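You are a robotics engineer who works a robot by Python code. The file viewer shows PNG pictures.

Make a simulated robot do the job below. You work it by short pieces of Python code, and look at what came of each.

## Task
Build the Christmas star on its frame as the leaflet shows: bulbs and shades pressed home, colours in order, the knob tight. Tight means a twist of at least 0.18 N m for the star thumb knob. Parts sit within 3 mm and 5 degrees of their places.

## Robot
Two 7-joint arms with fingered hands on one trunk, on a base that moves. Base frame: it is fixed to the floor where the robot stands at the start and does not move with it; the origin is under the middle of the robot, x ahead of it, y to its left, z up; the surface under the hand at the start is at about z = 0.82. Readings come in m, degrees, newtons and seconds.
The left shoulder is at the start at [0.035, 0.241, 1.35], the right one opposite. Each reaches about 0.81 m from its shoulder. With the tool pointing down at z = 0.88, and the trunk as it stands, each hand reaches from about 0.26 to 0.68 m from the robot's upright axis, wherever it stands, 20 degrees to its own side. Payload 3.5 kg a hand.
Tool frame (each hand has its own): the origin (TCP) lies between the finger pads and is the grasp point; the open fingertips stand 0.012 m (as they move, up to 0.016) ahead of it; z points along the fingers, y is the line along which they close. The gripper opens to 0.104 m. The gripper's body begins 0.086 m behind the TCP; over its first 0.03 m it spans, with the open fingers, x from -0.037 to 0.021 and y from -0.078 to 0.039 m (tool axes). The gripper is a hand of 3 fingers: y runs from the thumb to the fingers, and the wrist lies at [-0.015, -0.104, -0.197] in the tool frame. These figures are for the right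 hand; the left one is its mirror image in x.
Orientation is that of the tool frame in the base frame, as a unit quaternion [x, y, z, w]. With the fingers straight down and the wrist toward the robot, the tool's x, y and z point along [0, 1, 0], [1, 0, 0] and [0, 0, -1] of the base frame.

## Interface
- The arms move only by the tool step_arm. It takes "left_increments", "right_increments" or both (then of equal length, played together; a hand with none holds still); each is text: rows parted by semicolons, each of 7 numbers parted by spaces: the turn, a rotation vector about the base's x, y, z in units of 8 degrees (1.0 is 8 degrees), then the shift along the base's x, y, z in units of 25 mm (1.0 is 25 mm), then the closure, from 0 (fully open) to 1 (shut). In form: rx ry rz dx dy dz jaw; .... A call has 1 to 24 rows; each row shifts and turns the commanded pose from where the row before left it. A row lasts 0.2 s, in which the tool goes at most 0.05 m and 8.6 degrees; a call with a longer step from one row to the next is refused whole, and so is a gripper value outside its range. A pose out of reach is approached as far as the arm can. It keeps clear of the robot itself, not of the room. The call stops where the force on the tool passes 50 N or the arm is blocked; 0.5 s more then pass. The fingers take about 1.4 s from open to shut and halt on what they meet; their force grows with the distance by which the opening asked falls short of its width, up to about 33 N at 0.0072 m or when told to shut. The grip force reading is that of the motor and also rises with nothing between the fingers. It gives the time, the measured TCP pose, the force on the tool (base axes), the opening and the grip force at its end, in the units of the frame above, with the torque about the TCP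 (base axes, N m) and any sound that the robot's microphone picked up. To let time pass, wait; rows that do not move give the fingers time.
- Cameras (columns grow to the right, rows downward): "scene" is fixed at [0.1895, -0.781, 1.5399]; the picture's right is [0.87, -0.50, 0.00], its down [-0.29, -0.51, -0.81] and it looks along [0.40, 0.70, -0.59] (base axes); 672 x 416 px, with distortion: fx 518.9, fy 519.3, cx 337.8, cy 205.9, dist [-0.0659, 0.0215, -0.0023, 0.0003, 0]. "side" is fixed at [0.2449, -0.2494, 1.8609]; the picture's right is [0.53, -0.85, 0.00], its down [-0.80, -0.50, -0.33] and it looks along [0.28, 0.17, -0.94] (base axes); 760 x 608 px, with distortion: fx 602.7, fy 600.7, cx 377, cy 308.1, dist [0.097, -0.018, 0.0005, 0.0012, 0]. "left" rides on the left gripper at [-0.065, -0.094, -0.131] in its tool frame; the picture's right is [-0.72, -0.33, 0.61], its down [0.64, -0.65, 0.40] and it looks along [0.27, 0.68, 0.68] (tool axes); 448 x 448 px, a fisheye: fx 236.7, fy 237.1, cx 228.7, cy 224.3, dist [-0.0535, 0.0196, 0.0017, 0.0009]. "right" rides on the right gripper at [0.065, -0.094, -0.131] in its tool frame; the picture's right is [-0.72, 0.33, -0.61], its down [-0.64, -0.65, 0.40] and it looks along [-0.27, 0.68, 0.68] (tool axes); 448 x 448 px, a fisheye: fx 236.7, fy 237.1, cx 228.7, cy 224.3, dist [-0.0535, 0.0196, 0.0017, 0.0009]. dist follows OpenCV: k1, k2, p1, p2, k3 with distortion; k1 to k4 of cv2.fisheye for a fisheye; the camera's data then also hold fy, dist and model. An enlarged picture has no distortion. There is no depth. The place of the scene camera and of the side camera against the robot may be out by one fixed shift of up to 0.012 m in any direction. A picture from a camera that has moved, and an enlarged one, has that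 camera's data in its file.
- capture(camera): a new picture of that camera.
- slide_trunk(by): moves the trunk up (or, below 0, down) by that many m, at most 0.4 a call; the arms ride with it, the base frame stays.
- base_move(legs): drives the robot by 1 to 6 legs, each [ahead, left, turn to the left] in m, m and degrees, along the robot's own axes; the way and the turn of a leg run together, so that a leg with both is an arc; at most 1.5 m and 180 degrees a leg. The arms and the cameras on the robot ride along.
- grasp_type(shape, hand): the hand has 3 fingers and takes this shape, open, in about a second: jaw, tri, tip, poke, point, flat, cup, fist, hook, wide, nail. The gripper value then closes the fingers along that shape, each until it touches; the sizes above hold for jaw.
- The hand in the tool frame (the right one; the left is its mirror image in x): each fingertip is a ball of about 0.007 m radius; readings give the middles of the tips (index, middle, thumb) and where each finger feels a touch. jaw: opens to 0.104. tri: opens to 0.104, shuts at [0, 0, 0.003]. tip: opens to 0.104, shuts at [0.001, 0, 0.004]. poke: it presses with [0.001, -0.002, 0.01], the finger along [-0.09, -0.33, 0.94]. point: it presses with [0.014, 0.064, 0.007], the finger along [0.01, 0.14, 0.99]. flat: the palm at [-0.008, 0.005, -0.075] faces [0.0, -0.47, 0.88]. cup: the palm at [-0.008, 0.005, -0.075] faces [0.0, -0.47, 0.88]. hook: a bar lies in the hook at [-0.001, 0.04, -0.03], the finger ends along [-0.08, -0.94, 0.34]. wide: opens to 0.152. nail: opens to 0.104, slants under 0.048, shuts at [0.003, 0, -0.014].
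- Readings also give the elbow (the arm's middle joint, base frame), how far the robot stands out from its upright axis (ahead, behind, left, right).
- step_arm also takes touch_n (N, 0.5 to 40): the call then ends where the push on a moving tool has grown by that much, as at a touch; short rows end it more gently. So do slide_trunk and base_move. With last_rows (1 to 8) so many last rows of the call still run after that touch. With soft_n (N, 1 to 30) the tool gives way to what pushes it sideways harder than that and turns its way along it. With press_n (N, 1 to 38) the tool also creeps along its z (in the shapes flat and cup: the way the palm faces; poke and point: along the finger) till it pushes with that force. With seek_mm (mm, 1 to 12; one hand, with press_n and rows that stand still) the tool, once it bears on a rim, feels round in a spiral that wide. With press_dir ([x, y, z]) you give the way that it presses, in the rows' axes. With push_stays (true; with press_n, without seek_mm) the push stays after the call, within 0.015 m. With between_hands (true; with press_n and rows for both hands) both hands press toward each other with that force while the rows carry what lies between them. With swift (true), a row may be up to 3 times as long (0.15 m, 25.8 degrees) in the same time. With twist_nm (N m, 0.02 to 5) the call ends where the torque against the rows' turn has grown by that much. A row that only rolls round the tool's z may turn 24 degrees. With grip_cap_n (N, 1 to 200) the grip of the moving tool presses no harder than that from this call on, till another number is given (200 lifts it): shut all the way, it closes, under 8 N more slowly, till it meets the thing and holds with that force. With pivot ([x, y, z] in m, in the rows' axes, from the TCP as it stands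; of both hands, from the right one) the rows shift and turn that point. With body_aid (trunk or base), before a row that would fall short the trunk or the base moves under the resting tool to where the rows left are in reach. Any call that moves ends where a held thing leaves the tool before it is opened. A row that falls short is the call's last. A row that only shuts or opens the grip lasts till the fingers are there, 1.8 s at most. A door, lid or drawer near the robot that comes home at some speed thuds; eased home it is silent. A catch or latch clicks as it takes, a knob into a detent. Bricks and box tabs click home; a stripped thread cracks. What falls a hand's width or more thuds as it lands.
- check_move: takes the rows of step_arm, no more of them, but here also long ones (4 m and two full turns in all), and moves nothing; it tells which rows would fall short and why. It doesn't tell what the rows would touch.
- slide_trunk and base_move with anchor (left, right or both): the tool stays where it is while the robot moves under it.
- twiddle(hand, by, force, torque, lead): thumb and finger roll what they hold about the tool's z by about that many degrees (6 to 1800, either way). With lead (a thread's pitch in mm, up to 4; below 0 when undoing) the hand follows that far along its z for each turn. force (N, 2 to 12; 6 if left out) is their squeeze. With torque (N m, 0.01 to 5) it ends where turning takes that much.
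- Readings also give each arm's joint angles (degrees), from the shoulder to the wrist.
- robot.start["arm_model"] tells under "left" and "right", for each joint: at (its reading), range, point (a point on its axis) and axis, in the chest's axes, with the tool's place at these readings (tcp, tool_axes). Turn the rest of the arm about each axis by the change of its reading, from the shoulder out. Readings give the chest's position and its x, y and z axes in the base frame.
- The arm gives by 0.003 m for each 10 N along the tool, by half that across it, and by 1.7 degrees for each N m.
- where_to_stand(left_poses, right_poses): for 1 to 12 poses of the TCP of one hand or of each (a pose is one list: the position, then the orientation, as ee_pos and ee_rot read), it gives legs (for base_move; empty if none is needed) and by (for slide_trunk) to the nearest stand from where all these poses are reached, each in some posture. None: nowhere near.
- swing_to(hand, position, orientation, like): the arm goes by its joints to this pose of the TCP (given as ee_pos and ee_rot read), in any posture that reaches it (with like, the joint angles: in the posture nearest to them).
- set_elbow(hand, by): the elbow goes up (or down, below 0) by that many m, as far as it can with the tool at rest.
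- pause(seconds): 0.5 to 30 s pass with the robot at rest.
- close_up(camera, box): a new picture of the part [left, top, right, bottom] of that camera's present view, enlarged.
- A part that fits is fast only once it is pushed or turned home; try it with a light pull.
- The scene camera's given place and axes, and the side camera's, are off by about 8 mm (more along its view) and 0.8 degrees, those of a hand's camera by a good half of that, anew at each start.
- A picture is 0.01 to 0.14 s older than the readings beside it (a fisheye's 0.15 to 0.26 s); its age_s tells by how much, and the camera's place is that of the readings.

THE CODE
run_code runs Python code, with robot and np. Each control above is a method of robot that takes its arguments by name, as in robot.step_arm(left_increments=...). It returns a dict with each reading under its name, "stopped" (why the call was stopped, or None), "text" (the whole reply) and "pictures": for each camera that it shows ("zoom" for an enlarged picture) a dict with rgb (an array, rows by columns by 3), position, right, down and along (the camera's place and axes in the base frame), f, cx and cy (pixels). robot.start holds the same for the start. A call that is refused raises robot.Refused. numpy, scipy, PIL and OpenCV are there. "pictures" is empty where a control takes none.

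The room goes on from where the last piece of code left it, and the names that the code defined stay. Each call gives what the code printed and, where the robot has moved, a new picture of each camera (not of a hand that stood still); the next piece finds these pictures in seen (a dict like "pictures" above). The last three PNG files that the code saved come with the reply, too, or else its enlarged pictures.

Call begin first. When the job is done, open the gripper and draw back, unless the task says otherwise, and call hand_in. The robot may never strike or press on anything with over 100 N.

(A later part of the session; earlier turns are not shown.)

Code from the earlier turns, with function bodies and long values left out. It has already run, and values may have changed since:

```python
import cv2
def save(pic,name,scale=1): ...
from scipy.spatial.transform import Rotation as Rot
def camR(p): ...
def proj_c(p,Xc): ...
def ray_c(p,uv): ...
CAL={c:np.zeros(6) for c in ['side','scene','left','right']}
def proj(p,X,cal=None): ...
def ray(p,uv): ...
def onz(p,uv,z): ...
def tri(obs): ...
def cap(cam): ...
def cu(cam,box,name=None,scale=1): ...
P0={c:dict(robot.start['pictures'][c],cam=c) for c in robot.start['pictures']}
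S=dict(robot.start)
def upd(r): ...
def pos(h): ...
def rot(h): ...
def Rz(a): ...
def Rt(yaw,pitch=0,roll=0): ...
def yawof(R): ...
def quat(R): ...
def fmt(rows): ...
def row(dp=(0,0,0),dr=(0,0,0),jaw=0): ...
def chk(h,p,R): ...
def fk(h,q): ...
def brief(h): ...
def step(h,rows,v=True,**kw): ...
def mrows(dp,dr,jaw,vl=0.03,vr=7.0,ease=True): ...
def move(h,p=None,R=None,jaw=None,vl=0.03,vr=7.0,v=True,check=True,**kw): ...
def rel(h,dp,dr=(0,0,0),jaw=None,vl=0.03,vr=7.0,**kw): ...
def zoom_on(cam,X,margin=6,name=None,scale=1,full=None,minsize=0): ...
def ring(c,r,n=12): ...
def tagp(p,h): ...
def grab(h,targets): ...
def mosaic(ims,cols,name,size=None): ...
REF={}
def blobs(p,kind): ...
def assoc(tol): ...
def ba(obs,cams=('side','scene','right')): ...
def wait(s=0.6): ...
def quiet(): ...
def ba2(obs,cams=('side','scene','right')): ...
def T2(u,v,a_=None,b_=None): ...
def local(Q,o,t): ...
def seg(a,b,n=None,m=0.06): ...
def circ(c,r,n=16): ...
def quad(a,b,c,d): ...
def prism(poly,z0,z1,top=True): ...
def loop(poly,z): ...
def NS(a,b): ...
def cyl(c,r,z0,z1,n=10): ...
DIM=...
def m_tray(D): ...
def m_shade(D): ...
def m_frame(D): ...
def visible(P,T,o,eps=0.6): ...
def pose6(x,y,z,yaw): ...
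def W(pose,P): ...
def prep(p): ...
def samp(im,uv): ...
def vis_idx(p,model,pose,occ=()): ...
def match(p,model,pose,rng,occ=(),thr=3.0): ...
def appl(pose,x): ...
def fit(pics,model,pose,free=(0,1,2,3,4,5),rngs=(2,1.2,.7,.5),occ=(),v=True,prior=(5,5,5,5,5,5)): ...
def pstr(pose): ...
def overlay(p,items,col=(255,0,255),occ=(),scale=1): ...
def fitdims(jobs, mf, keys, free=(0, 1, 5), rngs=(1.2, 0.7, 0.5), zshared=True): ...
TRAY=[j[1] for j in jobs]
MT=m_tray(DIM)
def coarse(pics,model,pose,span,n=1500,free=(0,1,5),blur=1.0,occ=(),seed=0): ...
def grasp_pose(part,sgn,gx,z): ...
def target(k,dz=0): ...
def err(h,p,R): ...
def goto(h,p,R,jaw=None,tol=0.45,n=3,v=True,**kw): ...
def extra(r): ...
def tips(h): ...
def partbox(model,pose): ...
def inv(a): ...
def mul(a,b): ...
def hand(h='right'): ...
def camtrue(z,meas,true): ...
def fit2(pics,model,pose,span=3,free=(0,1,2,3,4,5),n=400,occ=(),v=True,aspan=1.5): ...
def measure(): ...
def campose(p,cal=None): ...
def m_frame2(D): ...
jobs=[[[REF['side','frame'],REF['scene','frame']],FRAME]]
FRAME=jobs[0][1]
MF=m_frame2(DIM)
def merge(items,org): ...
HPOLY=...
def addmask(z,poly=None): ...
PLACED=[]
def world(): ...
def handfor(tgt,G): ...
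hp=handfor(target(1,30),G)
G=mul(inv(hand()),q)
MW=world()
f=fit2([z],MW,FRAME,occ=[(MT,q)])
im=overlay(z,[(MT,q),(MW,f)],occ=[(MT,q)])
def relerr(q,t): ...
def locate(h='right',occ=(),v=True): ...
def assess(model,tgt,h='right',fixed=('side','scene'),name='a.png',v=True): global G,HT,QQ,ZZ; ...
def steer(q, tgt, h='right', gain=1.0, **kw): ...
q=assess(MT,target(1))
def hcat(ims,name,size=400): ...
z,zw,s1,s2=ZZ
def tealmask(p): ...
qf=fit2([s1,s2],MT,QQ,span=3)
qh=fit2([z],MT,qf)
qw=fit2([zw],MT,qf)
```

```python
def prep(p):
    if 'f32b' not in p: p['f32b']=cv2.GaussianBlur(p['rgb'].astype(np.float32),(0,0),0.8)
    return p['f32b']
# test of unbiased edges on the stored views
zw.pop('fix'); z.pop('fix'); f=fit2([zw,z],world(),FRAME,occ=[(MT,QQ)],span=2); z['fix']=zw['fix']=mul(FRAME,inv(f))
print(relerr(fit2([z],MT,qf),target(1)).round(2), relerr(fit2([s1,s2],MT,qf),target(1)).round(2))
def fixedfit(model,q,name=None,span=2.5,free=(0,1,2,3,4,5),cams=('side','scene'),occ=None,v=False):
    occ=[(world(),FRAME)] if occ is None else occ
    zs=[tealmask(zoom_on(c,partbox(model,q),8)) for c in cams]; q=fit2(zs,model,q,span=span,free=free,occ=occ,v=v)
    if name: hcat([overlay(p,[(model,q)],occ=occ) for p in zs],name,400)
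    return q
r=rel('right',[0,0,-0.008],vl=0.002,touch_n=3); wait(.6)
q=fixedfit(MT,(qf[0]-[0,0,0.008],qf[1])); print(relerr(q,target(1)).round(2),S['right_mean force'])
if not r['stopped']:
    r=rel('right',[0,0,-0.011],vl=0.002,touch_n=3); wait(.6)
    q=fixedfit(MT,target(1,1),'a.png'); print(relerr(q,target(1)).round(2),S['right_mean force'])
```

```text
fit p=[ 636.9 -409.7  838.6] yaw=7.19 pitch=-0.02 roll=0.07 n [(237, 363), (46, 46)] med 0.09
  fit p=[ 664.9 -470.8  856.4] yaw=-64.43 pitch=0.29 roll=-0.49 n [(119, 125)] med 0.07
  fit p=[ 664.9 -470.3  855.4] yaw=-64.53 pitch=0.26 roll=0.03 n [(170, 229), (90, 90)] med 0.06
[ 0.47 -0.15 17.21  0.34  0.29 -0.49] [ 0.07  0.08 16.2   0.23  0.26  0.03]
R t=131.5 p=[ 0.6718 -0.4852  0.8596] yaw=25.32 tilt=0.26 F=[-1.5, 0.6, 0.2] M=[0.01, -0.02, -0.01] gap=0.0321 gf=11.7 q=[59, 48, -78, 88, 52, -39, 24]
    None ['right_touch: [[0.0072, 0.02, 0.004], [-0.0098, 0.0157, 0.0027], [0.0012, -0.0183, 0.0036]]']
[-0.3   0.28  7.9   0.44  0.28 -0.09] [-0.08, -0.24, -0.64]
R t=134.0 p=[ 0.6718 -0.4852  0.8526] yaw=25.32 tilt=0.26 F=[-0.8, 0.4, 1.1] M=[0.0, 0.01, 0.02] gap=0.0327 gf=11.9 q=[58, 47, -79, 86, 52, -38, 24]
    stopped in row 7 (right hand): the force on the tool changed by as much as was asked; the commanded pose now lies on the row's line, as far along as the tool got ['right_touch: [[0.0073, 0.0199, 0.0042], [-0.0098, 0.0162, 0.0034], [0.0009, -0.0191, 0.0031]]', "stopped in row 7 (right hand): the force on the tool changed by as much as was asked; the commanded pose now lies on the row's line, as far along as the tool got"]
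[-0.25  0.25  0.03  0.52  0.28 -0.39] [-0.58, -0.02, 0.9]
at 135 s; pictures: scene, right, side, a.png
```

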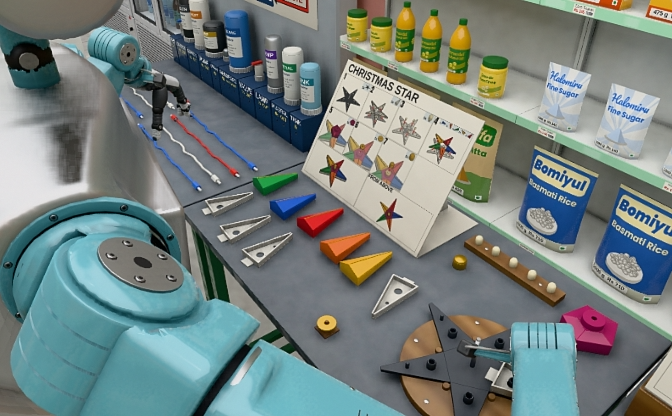

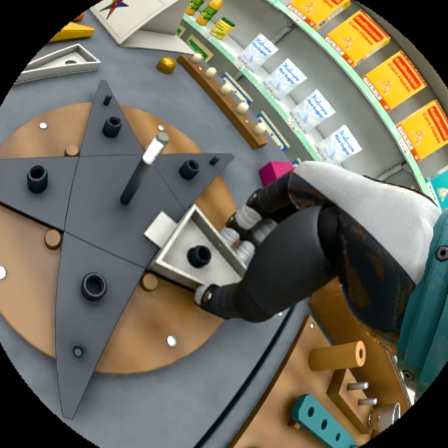

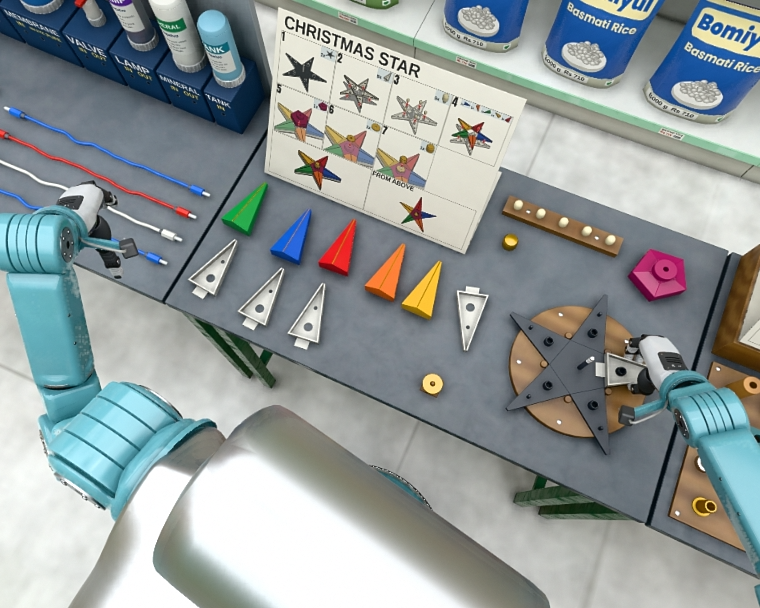

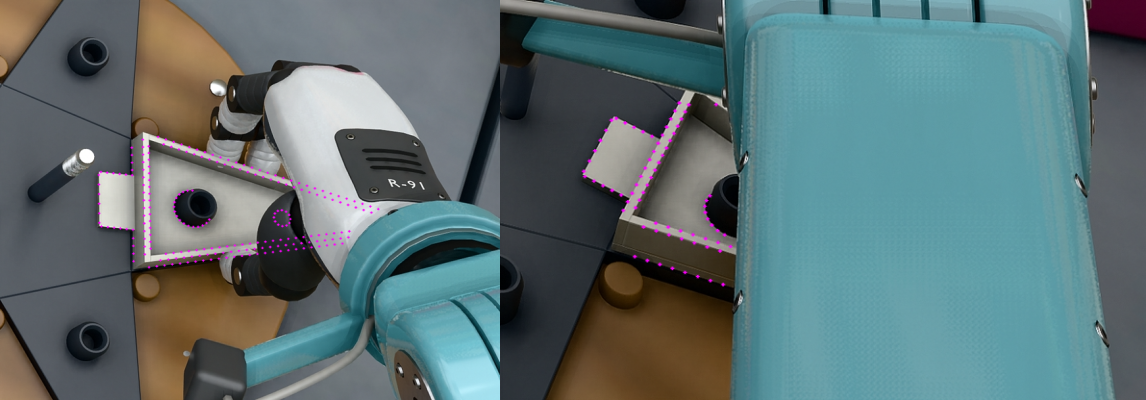

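```python
def release(jaw=0.5,up=0.09,h='right'):
    step(h,[row(jaw=jaw)],v=False); wait(.5)
    rel(h,[0,0,0.03],vl=0.01,v=False); rel(h,[0,0,up-0.03],v=False)
def see(model,q,h='right',span=3,mask=True,free=(0,1,2,3,4,5),v=True,aspan=2):
    global ZL
    z=zoom_on(h,partbox(model,q),8)
    if mask: addmask(z)
    q2=fit2([z],model,q,span=span,free=free,v=False,aspan=aspan); ZL=z
    m=match(z,model,q2,0.5); n=len(vis_idx(z,model,q2)); frac=len(m[0])/max(n,1)
    if v: print('  seen',relerr(q2,q).round(2),'match %d/%d'%(len(m[0]),n))
    return q2,frac
def pick(model,q,sgn,gx,z,jaw=0.5,cap_n=12,h='right',minfrac=0.6):
    global G
    p,R=grasp_pose(q,sgn,gx,z)
    move(h,p+[0,0,0.05],R,jaw=jaw,v=False); wait(.6)
    q2,fr=see(model,q)
    if fr<minfrac: save(overlay(ZL,[(model,q2)]),'a.png'); raise RuntimeError('part not where expected')
    p,R=grasp_pose(q2,sgn,gx,z); r=move(h,p+[0,0,0.012],R,vl=0.012,v=False,touch_n=3); wait(.6)
    if r['stopped']: raise RuntimeError('touch')
    q2,fr=see(model,q2)
    if fr<minfrac: save(overlay(ZL,[(model,q2)]),'a.png'); raise RuntimeError('part not where expected')
    p,R=grasp_pose(q2,sgn,gx,z); r=move(h,p,R,vl=0.004,v=False,touch_n=2.5); wait(.6)
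    if r['stopped']:
        if pos(h)[2]>z+0.003: raise RuntimeError('touch high')
        step(h,[row([0,0,0.001],jaw=jaw)],v=False); wait(.5)
    q2,fr=see(model,q2); print(brief(h))
    if fr<minfrac: save(overlay(ZL,[(model,q2)]),'a.png'); raise RuntimeError('part not where expected')
    step(h,[row(jaw=1.0)],grip_cap_n=cap_n,v=False); wait(.5); G=mul(inv(hand(h)),q2)
    rel(h,[0,0,0.03],vl=0.008); wait(.6)
    q3,fr=see(model,mul(hand(h),G),aspan=5); G=mul(inv(hand(h)),q3); print('  in hand',pstr(G)); save(overlay(ZL,[(model,q3)]),'a.png')
release(); move('right',[0.66,-0.30,0.96],Rt(70),v=False)
p,R=grasp_pose(TRAY[4],-1,14,0.8333); print(chk('right',p+[0,0,0.05],R)['text'].split('\n')[0]); print(chk('right',p,R)['text'].split('\n')[0])
wait(.6); q=fixedfit(MT,target(1),'b.png'); print(relerr(q,target(1)).round(2)); PLACED.append((MT,q))
```

```text
every row is in reach
right hand would fall short: row 1 (row 1: the arm is stretched; short by 0.01 m and 2.0 degrees; the last pose is in reach with the trunk moved by -0.1 m; with body_aid the robot looks for a place from which the rows are in reach)
[ 0.31  0.7  -1.75  0.69  0.2  -0.01]
at 141 s; pictures: scene, right, side, b.png
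```

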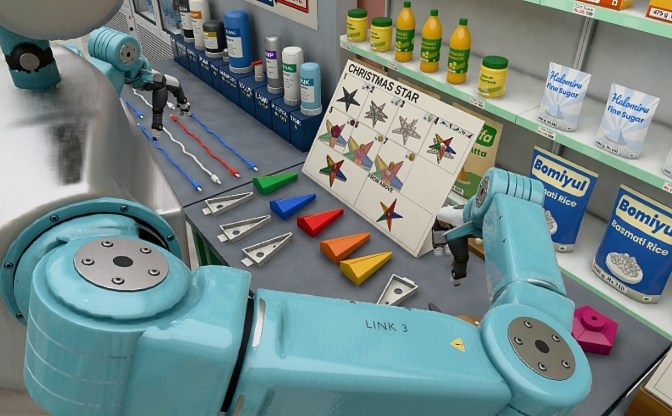

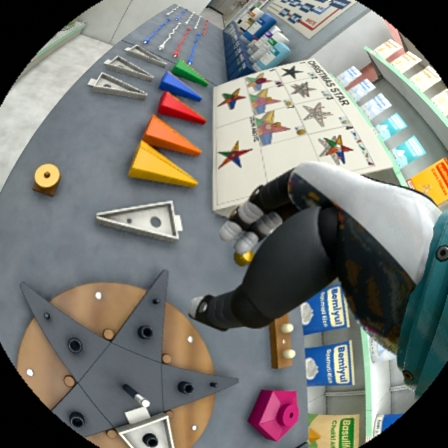

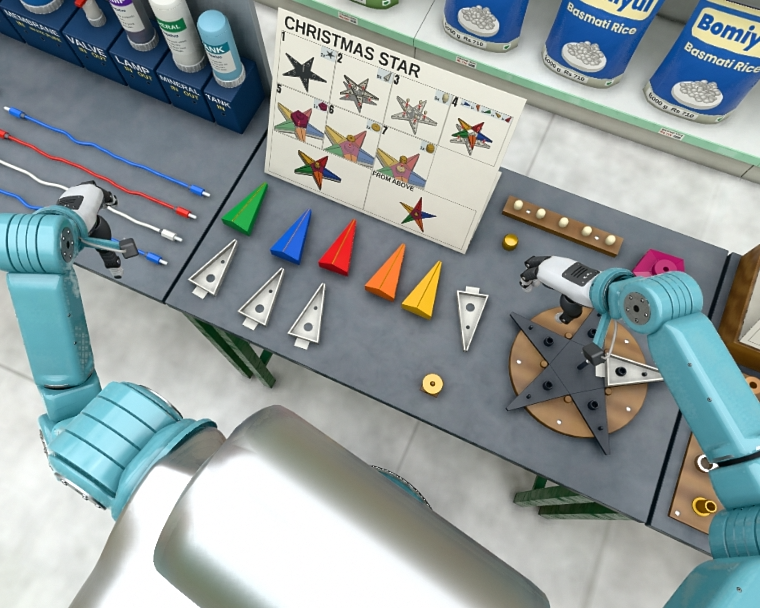

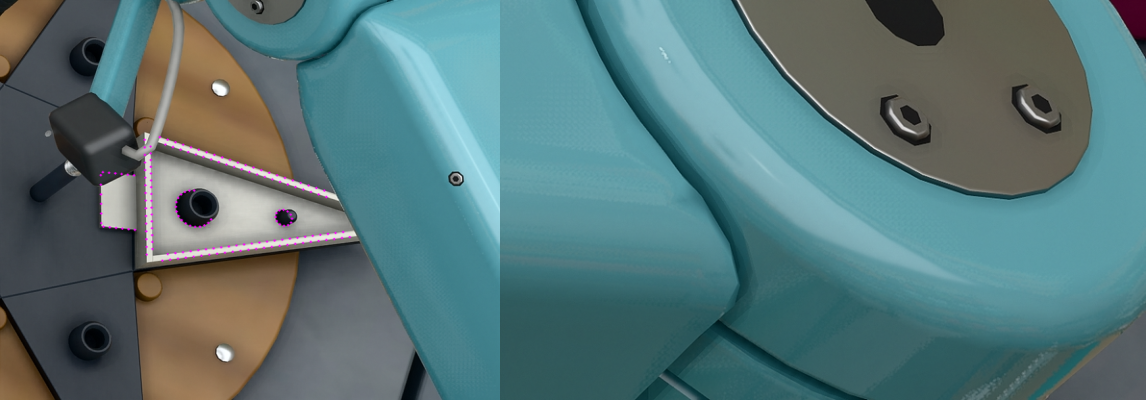

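```python
q=fixedfit(MT,target(1),free=(0,1,5),cams=('side',),span=0.3); q=fit([tealmask(zoom_on('side',partbox(MT,q),8))],MT,(np.r_[q[0][:2],FRAME[0][2]],q[1]),(0,1,5)); print(relerr(q,target(1)).round(2)); PLACED[0]=(MT,q)
move('right',[0.62,-0.30,1.0],Rt(80),v=False); move('left',pos('left')+[0,0,0.03],v=False,check=False)
r=upd(robot.slide_trunk(by=-0.06)); print(brief('right'),S['chest position'],S['stands out'],pos('left'),S['left_elbow'])
move('right',[0.63,-0.22,0.93],Rt(110),v=False)
pick(MT,TRAY[4],-1,14,0.8333)
```

```text
fit p=[ 664.9 -470.   839.2] yaw=-64.11 pitch=0.00 roll=0.00 n [(201, 214)] med 0.05
[-0.28  0.21  0.    0.65  0.    0.  ]
R t=144.2 p=[ 0.6202 -0.2991  0.9401] yaw=80.36 tilt=0.47 F=[-0.6, -0.7, 0.8] M=[-0.02, -0.02, 0.02] gap=0.0517 gf=0.1 q=[64, 28, -56, 95, 77, -73, -26] [0.1733, -0.251, 1.2108] [0.541, 0.24, 0.619, 0.435] [0.3791 0.3015 0.9918] [0.1301, 0.1658, 0.9712]
  seen [ 1.98 -1.77 -1.18  0.36 -0.7  -0.03] match 174/184
  seen [-1.37  1.29  1.02 -0.11  0.24 -0.04] match 124/126
  seen [-0.15  0.61 -0.56  0.03 -0.27 -0.02] match 118/118
R t=152.1 p=[ 0.6285 -0.2056  0.8326] yaw=112.73 tilt=0.36 F=[-0.6, 0.7, -0.1] M=[-0.01, 0.02, 0.02] gap=0.0517 gf=0.1 q=[66, -1, -62, 47, 84, -77, -77]
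R t=155.2 p=[ 0.6295 -0.206   0.8628] yaw=112.73 tilt=0.36 F=[-0.4, 0.2, 0.4] M=[0.0, -0.02, 0.01] gap=0.0342 gf=12.5 q=[68, 1, -61, 52, 85, -79, -72]
    None ['right_touch: [[0.0046, 0.0154, 0.0043], [-0.0127, 0.0204, 0.0044], [-0.0007, -0.022, 0.0028]]']
  seen [ 0.44  1.23  0.35 -0.96  0.1   0.38] match 117/117
  in hand p=[-12.6  -1.7  13.3] yaw=0.89 pitch=0.68 roll=179.94
at 156 s; pictures: scene, right, left, side, a.png
```

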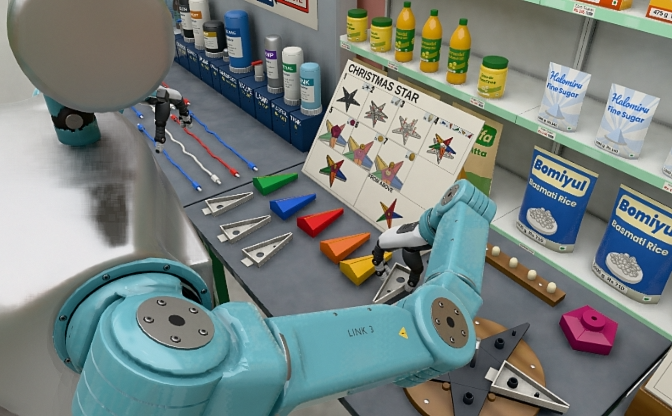

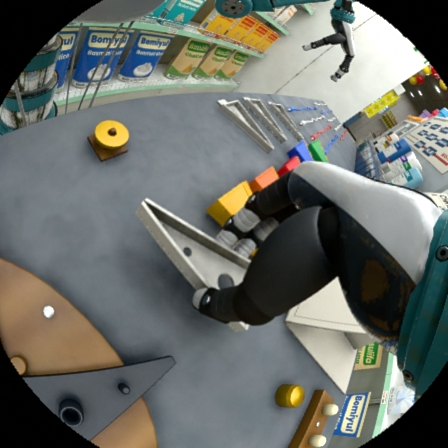

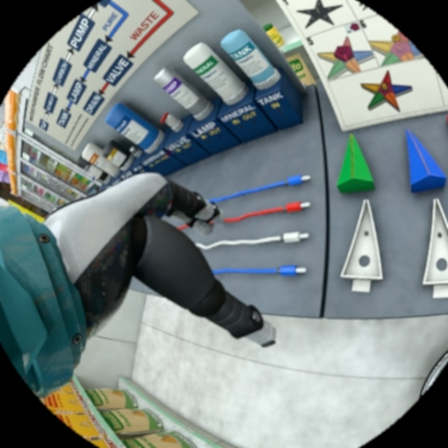

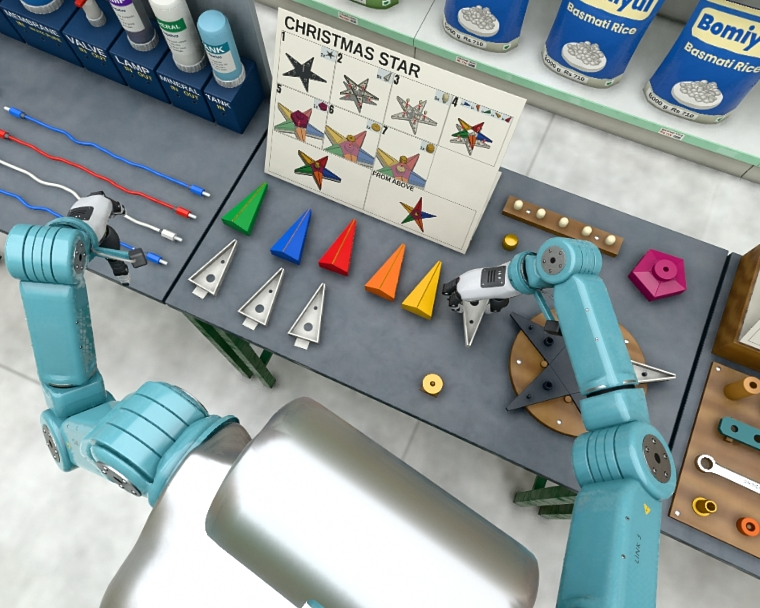

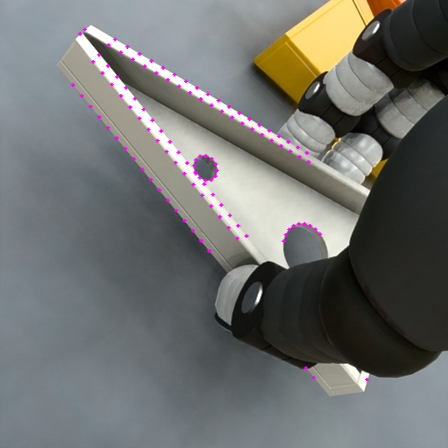

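```python
def locate(h='right',occ=(),v=True):
    full=cap(h); MW=world(); zs=[]
    for k in range(5):
        c=W(FRAME,Rz(72*k)@[80,0,0]); uv=proj(full,c)[0]
        if np.hypot(uv[0]-228,uv[1]-224)<215 and 20<uv[0]<430 and 20<uv[1]<430: zs.append(addmask(zoom_on(h,ring(c,0.055),0,full=full)))
    zs=[z for z in zs if len(vis_idx(z,MW,FRAME,occ))>15]
    f=fit2(zs,MW,FRAME,occ=occ,v=False,span=2.5,n=180,aspan=0.7); fix=mul(FRAME,inv(f))
    if v: print('  frame seen at',relerr(f,FRAME).round(2),len(zs))
    return fix,zs,full
def nmatch(p,model,q,occ): 
    m=match(p,model,q,0.5,occ); return len(m[0])
def assess(model,tgt,h='right',name='a.png',v=True):
    global G,ZZ,QQ,HT,QH,QF
    q=mul(hand(h),G); z=addmask(zoom_on(h,partbox(model,q),6))
    q=fit2([z],model,q,v=False,span=2.5,n=240); G=mul(inv(hand(h)),q)
    fix,zw,full=locate(h,[(model,q)],False); z['fix']=fix; QH=q=mul(fix,q); HT=mul(fix,hand(h)); occ=[(world(),FRAME)]
    print('  hand :',relerr(q,tgt).round(2),' G',pstr(G))
    zs=[tealmask(zoom_on(c,partbox(model,q),8)) for c in('side','scene')]
    zs=[p for p in zs if len(vis_idx(p,model,q,occ))>15]
    if zs:
        QF=fit2(zs,model,q,span=1.5,n=180,aspan=0.7,v=False,occ=occ); ns=[nmatch(p,model,QF,occ) for p in zs]
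        print('  fixed:',relerr(QF,tgt).round(2),[(p['cam'],n) for p,n in zip(zs,ns)])
        # joint fit, the hand camera free along its line of sight
        q=QF if len(zs)==2 and min(ns)>40 else q
        for it in range(2):
            o,_=campose(z); qh=fit([z],model,q,rngs=(1,.6,.4),v=False); d=qh[0]-o; d/=np.linalg.norm(d)
            if len(zs)==2 and min(ns)>40: z['fix']=mul((d*((q[0]-qh[0])@d),np.eye(3)),z['fix'])
            elif it==0: z['fix']=mul((d*0.0008,np.eye(3)),z['fix']); q=(q[0]+d*0.0008,q[1])
            q=fit([z]+zs,model,q,rngs=(1,.6,.4),v=False,occ=occ)
        print('  joint:',relerr(q,tgt).round(2))
    ZZ=[z]+zs; QQ=q
    if name: hcat([overlay(p,[(model,q)],occ=occ) for p in ZZ],name,360)
    return q
def carry(tgt_hover,via=(),zs=0.96,h='right'):
    hp=handfor(tgt_hover,G); p=pos(h).copy(); p[2]=zs; move(h,p,v=False)
    for pv,yv in via: move(h,[pv[0],pv[1],zs],Rt(yv),v=False)
    move(h,[hp[0][0],hp[0][1],zs],hp[1],v=False); move(h,*hp,vl=0.02,v=False); wait(.6); print(brief(h),S[h+'_elbow'])
carry(target(3,28)); q=assess(MT,target(3)); steer(q,target(3,15)); q=assess(MT,target(3))
```

```text
R t=161.4 p=[ 0.5692 -0.3715  0.8811] yaw=61.87 tilt=0.87 F=[0.9, -0.1, -0.1] M=[-0.03, 0.01, 0.0] gap=0.0341 gf=12.3 q=[47, 45, -54, 115, 61, -64, -6] [0.3583, -0.6878, 1.0439]
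  hand : [-2.12  0.39 27.83  0.09 -0.16  0.16]  G p=[-12.7  -2.4  13.6] yaw=0.48 pitch=1.04 roll=-179.83
  fixed: [-1.81  0.77 28.66 -0.63  0.8   0.61] [('side', 157), ('scene', 101)]
  joint: [-1.87  0.77 28.5  -0.62  0.81  0.66]
  hand : [-0.41 -0.11 15.39  1.24 -1.49 -0.85]  G p=[-13.3  -1.6  12.6] yaw=0.04 pitch=1.46 roll=-179.89
  fixed: [-0.11  0.07 15.85  0.13 -0.02 -0.02] [('side', 183), ('scene', 90)]
  joint: [-0.24  0.07 15.73  0.11  0.14 -0.08]
at 163 s; pictures: scene, right, side, a.png
```

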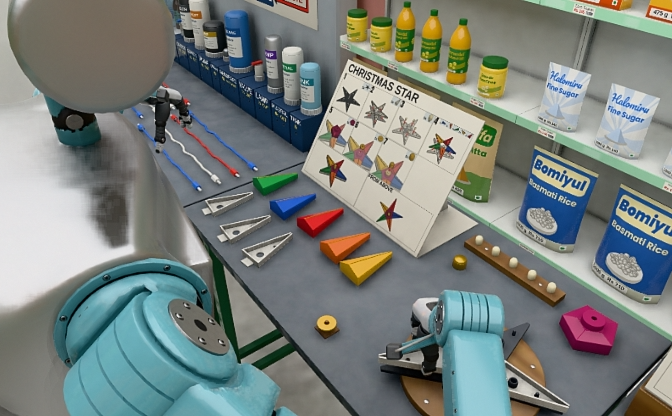

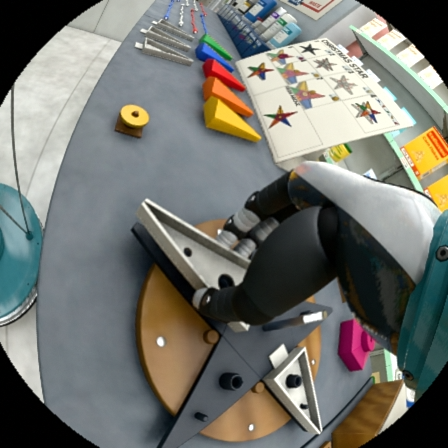

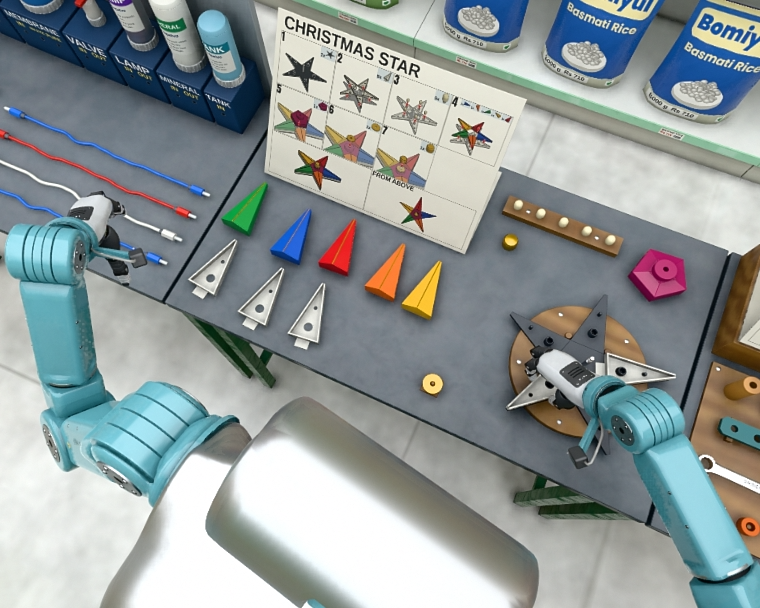

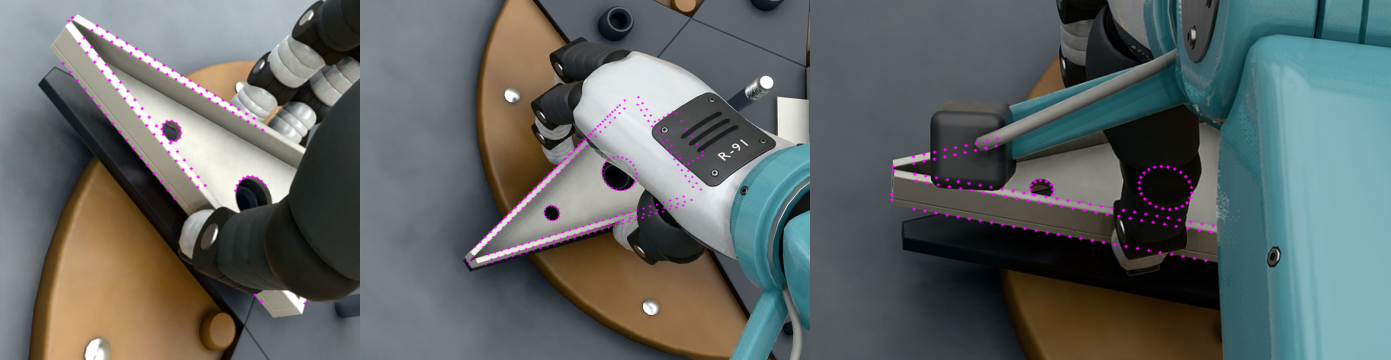

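```python
def lower_tray(k,q):
    hgt=relerr(q,target(k))[2]; z0=pos('right')[2]
    r=rel('right',[0,0,-(hgt+3)/1000],vl=0.002,touch_n=3,v=False); wait(.6); print(brief('right'),S['right_mean force'],'went',(z0-pos('right')[2])*1000,'of',hgt)
    return assess(MT,target(k))
q=lower_tray(3,q); e=relerr(q,target(3))
if abs(e[2])<1.0 and abs(e[4])<1.5: release(); PLACED.append((MT,target(3))); print('released')
```

```text
R t=165.6 p=[ 0.5676 -0.3715  0.8522] yaw=62.70 tilt=0.81 F=[-0.3, -0.2, 2.1] M=[0.01, 0.02, -0.01] gap=0.0348 gf=11.7 q=[44, 44, -55, 112, 61, -59, -10]
    stopped in row 11 (right hand): the force on the tool changed by as much as was asked; the commanded pose now lies on the row's line, as far along as the tool got ['right_touch: [[0.0036, 0.0162, 0.0026], [-0.0113, 0.019, 0.0036], [-0.002, -0.0221, 0.0027]]', "stopped in row 11 (right hand): the force on the tool changed by as much as was asked; the commanded pose now lies on the row's line, as far along as the tool got"]
R t=166.2 p=[ 0.5676 -0.3716  0.8521] yaw=62.59 tilt=0.83 F=[-0.9, 0.2, 0.7] M=[-0.01, 0.01, 0.06] gap=0.0348 gf=12.0 q=[44, 44, -55, 112, 61, -59, -10] [-0.14, 0.04, 1.12] went 16.70000000000005 of 15.731795577049512
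  hand : [-0.26 -0.38 -0.68  1.71 -1.45 -0.35]  G p=[-12.5  -2.7  12. ] yaw=-0.55 pitch=1.63 roll=-179.75
  fixed: [ 0.22  0.08  0.25  0.78 -0.05 -0.1 ] [('side', 175), ('scene', 83)]
  joint: [0.13 0.13 0.2  0.73 0.02 0.  ]
released
at 170 s; pictures: scene, right, side, a.png
```

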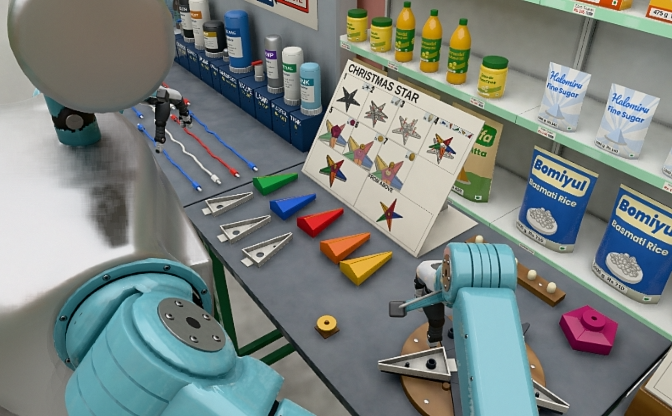

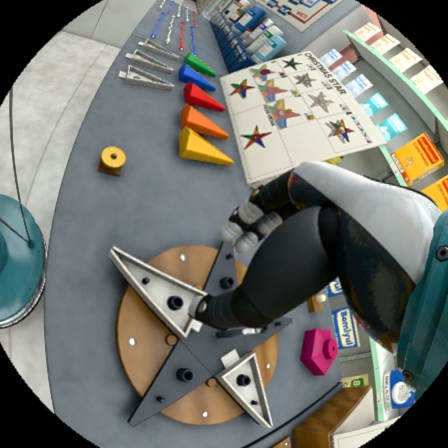

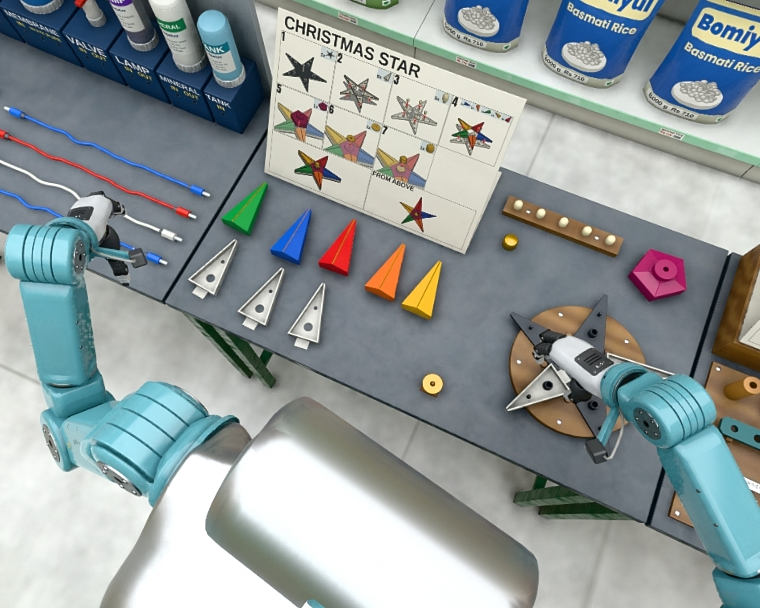

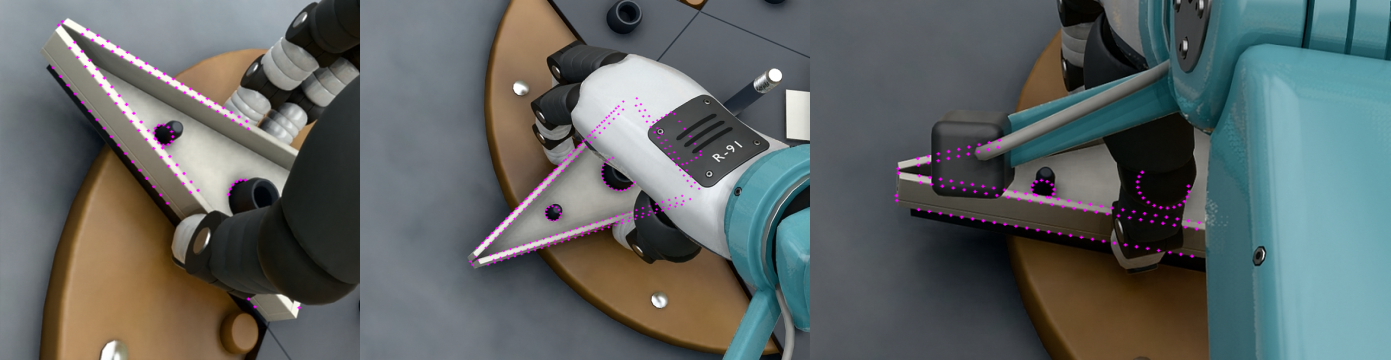

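```python
def base(): return np.array(S['robot x, y, heading'],float)
def xedge(y): return 0.359+(0.269-y)*0.129
def drive(y,x=None,hd=0):
    x=xedge(y)-0.29 if x is None else x
    b=base(); d=Rz(-b[2])@[x-b[0],y-b[1],0]; legs=[[d[0],d[1],0]]
    if abs(hd-b[2])>1.5: legs.append([0,0,hd-b[2]])
    r=upd(robot.base_move(legs=[[float(v) for v in l] for l in legs])); print('base',base(),r['stopped'],extra(r)); 
    if r['stopped']: raise RuntimeError('base stopped')
def travel(yaw=70,rel_=(0.40,-0.12),z=0.96,h='right'):
    b=base(); p=pos(h).copy()
    if p[2]<z-0.01: p[2]=z; move(h,p,v=False)
    p=Rz(b[2])@[*rel_,0]+[b[0],b[1],z]; move(h,p,Rt(yaw+b[2]),v=False)
travel(); drive(0.0)
move('right',[0.47,0.0,0.93],Rt(100),v=False)
pick(MT,TRAY[2],1,14,0.8333)
```

```text
base [0.0962 0.0026 0.    ] None []
  seen [-1.49  0.35  0.31 -0.06 -0.15  0.07] match 153/166
  seen [ 0.51 -0.01 -0.09 -0.07  0.15 -0.11] match 140/140
  seen [-0.12  0.48  0.05  0.04  0.03 -0.07] match 120/120
R t=181.3 p=[0.4685 0.0298 0.8334] yaw=103.44 tilt=0.16 F=[0.2, -0.4, -0.2] M=[0.01, -0.01, 0.01] gap=0.0515 gf=0.1 q=[52, 20, -67, 99, 71, -69, -39]
R t=184.4 p=[0.4675 0.0288 0.8639] yaw=103.44 tilt=0.16 F=[-0.3, 0.7, -0.5] M=[-0.02, 0.0, -0.03] gap=0.0336 gf=12.2 q=[54, 21, -66, 103, 73, -72, -35]
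    None ['right_touch: [[0.0065, 0.019, 0.0039], [-0.0093, 0.0162, 0.0035], [0.0004, -0.0201, 0.0031]]']
  seen [-2.59  0.18 -0.52 -2.01 -1.09 -0.55] match 128/128
  in hand p=[17.   0.6 14. ] yaw=-178.35 pitch=1.16 roll=179.22
at 185 s; pictures: scene, right, left, side, a.png
```

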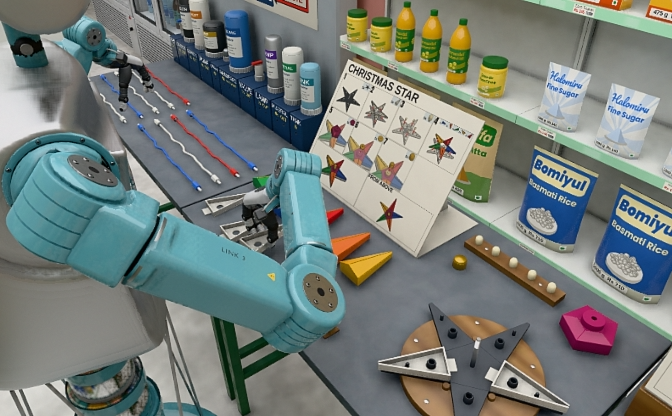

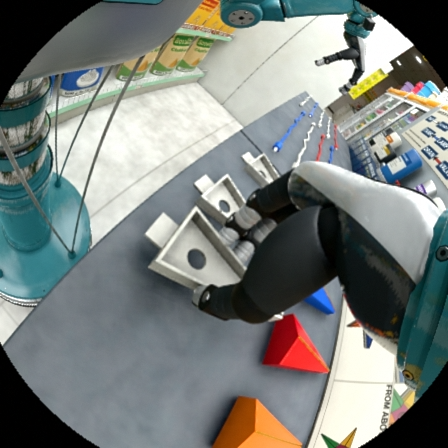

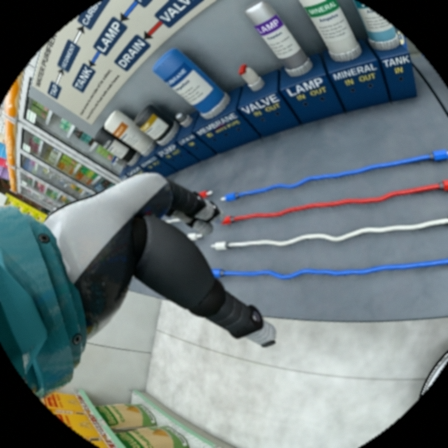

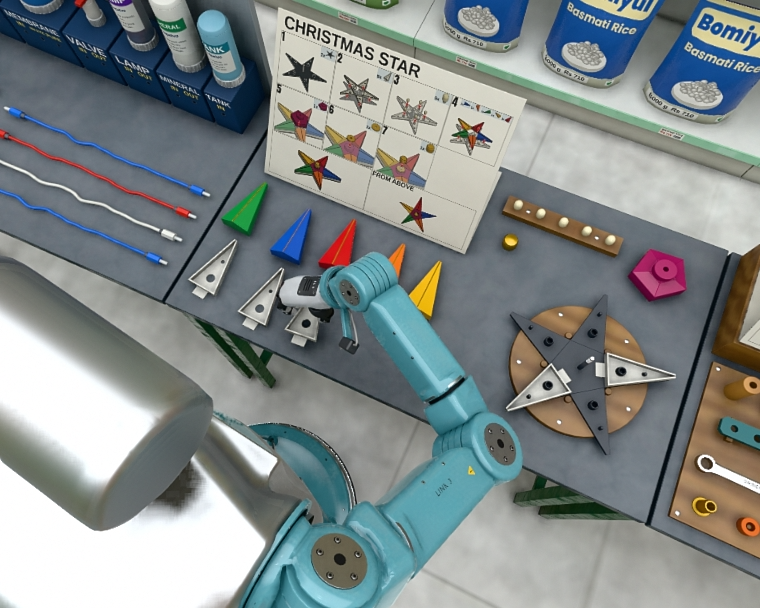

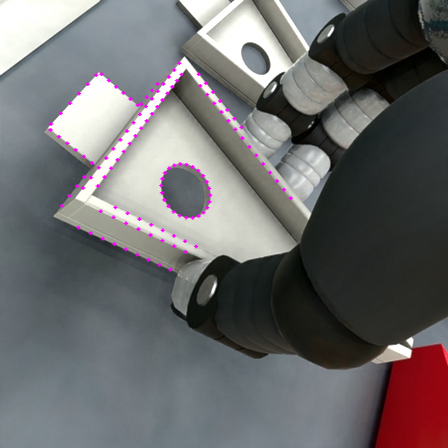

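```python
def refit_placed():
    global FRAME
    zs=[tealmask(zoom_on(c,ring(FRAME[0],0.15),4)) for c in('side','scene')]
    f=fit(zs,MF,FRAME,(0,1,5),rngs=(1,.6,.4),occ=PLACED,v=False); print('frame',relerr(f,FRAME).round(2)); FRAME=f
    for i,(m,q) in enumerate(PLACED):
        oc=[(MF,FRAME)]+PLACED[:i]+PLACED[i+1:]
        k=int(np.argmin([np.linalg.norm(target(j)[0][:2]-q[0][:2]) for j in range(5)]))
        zz=[tealmask(zoom_on(c,partbox(m,q),6)) for c in('side','scene')]
        if sum(len(vis_idx(p,m,q,oc)) for p in zz)<60: continue
        q=fit(zz,m,q,rngs=(1.5,1,.6,.4),occ=oc,v=False); PLACED[i]=(m,q); print(k,'tray' if m is MT else 'shade',relerr(q,target(k)).round(2),[nmatch(p,m,q,oc) for p in zz])
    return zs
refit_placed()
travel(90); drive(-0.30,x=xedge(-0.3)-0.275)
carry(target(0,28)); q=assess(MT,target(0)); steer(q,target(0,15)); q=assess(MT,target(0))
```

```text
frame [0.17 0.1  0.   0.07 0.   0.  ]
1 tray [-0.23 -0.09  0.3   0.55 -0.11 -0.01] [236, 224]
3 tray [0.18 0.19 0.32 0.55 0.01 0.14] [256, 225]
base [ 0.1643 -0.3106  0.5   ] None ['right_touch: [[0.0074, 0.0203, 0.0038], [-0.0092, 0.0157, 0.0028], [0.0014, -0.0193, 0.0029]]']
R t=195.0 p=[ 0.7187 -0.4     0.8785] yaw=99.17 tilt=1.46 F=[0.3, -0.2, -0.4] M=[-0.03, 0.0, -0.02] gap=0.0326 gf=12.6 q=[68, 16, -53, 53, 88, -82, -74] [0.4963, -0.6103, 1.0768]
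  hand : [ 1.84 -2.13 25.85  1.65  0.07 -0.03]  G p=[15.6 -1.5 13.3] yaw=-179.76 pitch=0.88 roll=178.88
  fixed: [ 1.74 -1.89 25.67  1.72 -0.07  0.31] [('side', 172), ('scene', 211)]
  joint: [ 1.87 -1.9  25.61  1.73 -0.03  0.1 ]
  hand : [-0.18  0.03 15.14 -0.1  -0.03  0.01]  G p=[15.8 -2.3 14.6] yaw=-179.72 pitch=0.85 roll=179.00
  fixed: [-0.32  0.16 15.04 -0.06  0.01  0.1 ] [('side', 172), ('scene', 197)]
  joint: [-0.19  0.17 14.95 -0.07 -0.05  0.06]
at 196 s; pictures: scene, right, left, side, a.png
```

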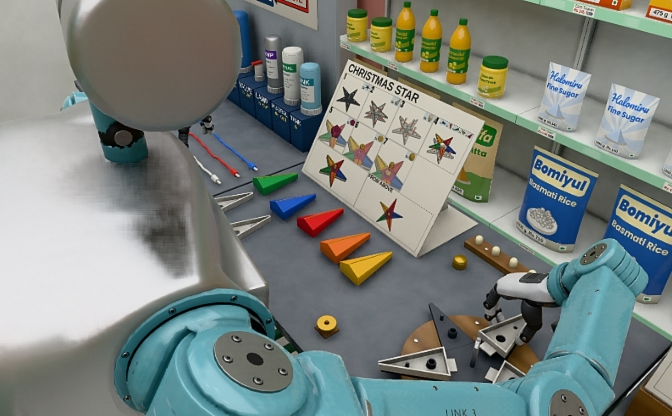

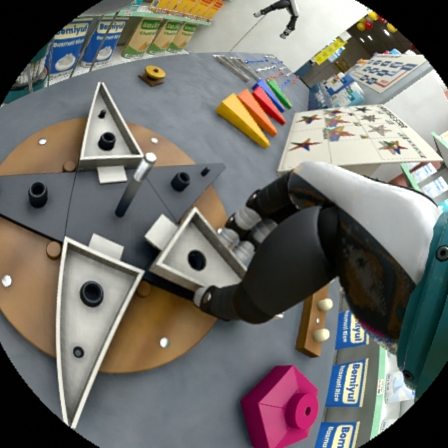

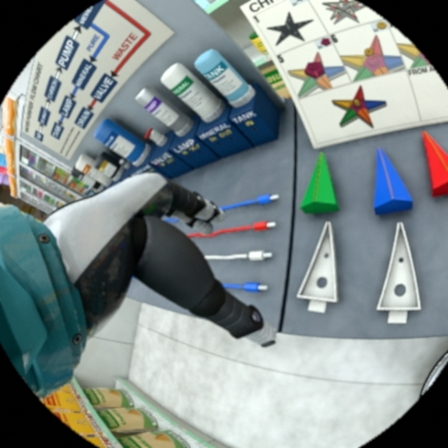

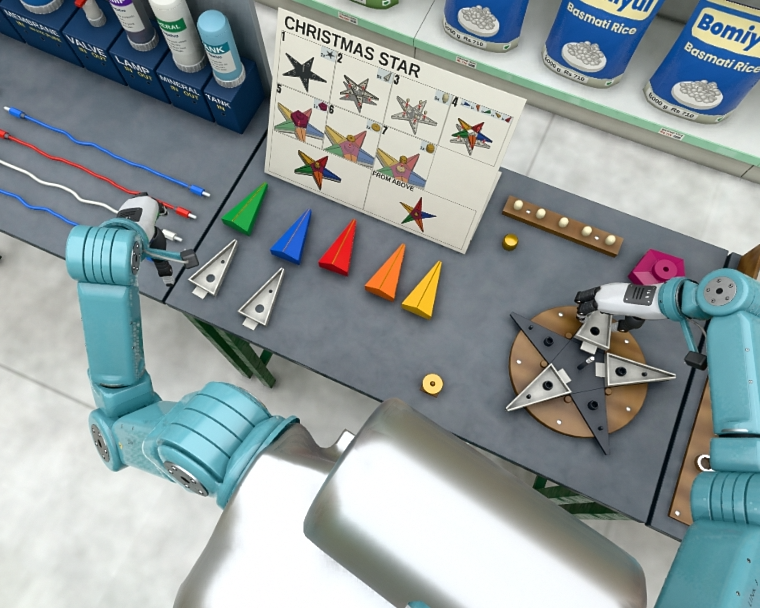

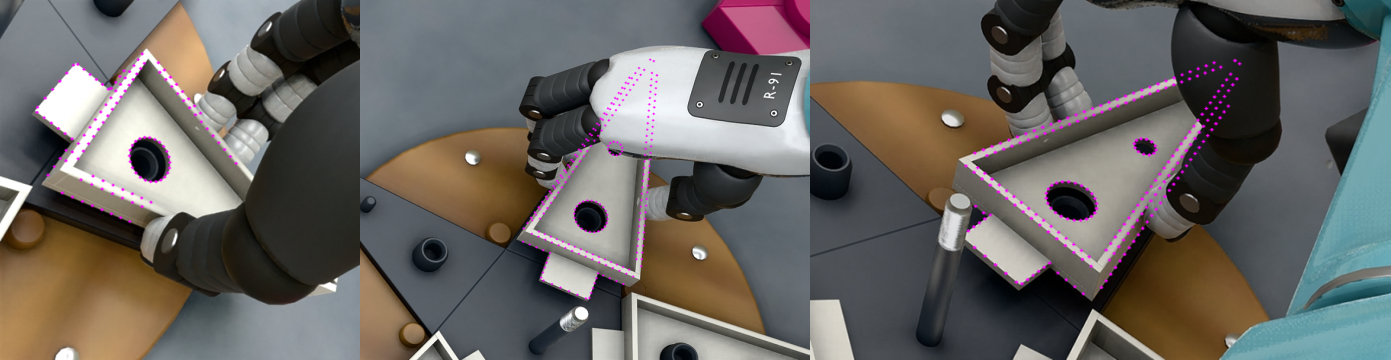

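```python
FRAME=(FRAME[0]+[0,0,0.0002],FRAME[1])
def seat_tray(k,q):
    q=lower_tray(k,q); e=relerr(q,target(k))
    if abs(e[2])<1.0 and abs(e[4])<1.5: release(); PLACED.append((MT,(np.r_[q[0][:2],FRAME[0][2]],Rz(yaw_x(q))))); print('released')
    else: raise RuntimeError('not seated')
def yaw_x(q): return np.degrees(np.arctan2(q[1][1,0],q[1][0,0]))
seat_tray(0,q); hcat([overlay(p,[(MT,QQ)]) for p in ZZ],'b.png',300)
travel(80); drive(0.06); refit_placed()
move('right',[0.45,0.10,0.93],Rt(94),v=False)
pick(MT,TRAY[1],1,14,0.8333)
```

```text
R t=199.1 p=[ 0.7182 -0.3993  0.8529] yaw=97.45 tilt=1.22 F=[-0.3, 0.0, 0.6] M=[-0.01, -0.03, 0.0] gap=0.0326 gf=12.3 q=[65, 16, -53, 52, 86, -79, -74]
    stopped in row 10 (right hand): the force on the tool changed by as much as was asked; the commanded pose now lies on the row's line, as far along as the tool got ['right_touch: [[0.0071, 0.0202, 0.0039], [-0.0085, 0.0154, 0.004], [0.0024, -0.0209, 0.0032]]', "stopped in row 10 (right hand): the force on the tool changed by as much as was asked; the commanded pose now lies on the row's line, as far along as the tool got"]
R t=199.7 p=[ 0.7177 -0.3983  0.8531] yaw=97.33 tilt=1.22 F=[0.6, -0.1, -0.1] M=[-0.01, -0.01, 0.03] gap=0.0326 gf=11.9 q=[65, 16, -53, 52, 86, -79, -74] [-0.19, -0.53, 1.21] went 15.100000000000001 of 14.749469872697428
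  hand : [-0.47 -0.03  0.93 -0.55  0.02 -0.32]  G p=[16.2 -1.5 14.4] yaw=-179.40 pitch=0.74 roll=178.60
  fixed: [-0.57  0.79  0.09 -0.3   0.11  0.15] [('side', 160), ('scene', 178)]
  joint: [-0.21  0.78 -0.1  -0.32  0.05 -0.12]
released
base [0.098  0.0526 0.4   ] None []
frame [-0.18  0.09  0.    0.08  0.    0.  ]
1 tray [-0.28  0.13  0.11  0.56 -0.12 -0.01] [236, 223]
3 tray [ 0.04 -0.   -0.04  0.57  0.02  0.03] [230, 227]
0 tray [-0.47  0.53  0.3  -0.36  0.06  0.04] [234, 228]
  seen [-1.24  1.86  1.55 -0.06 -0.06 -0.12] match 158/162
  seen [-0.94 -1.76 -1.54  0.01  0.16  0.06] match 139/140
  seen [-0.19  0.04 -0.51 -0.02 -0.03 -0.02] match 112/113
R t=216.6 p=[0.4495 0.1203 0.8333] yaw=94.24 tilt=0.36 F=[0.0, 0.1, 0.0] M=[0.0, 0.0, 0.0] gap=0.0512 gf=0.1 q=[49, 15, -68, 102, 59, -68, -23]
R t=219.7 p=[0.4494 0.12   0.8629] yaw=94.01 tilt=0.46 F=[0.1, -0.5, 0.3] M=[-0.01, 0.0, -0.02] gap=0.0332 gf=11.9 q=[51, 15, -67, 105, 60, -71, -20]
    None ['right_touch: [[0.0073, 0.02, 0.0037], [-0.0101, 0.0156, 0.003], [0.0012, -0.0219, 0.0032]]']
  seen [-0.35 -1.18  0.94  0.04 -0.48 -0.63] match 120/120
  in hand p=[13.7 -0.4 13.3] yaw=179.96 pitch=0.54 roll=179.62
at 220 s; pictures: scene, right, left, side, b.png, a.png
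```

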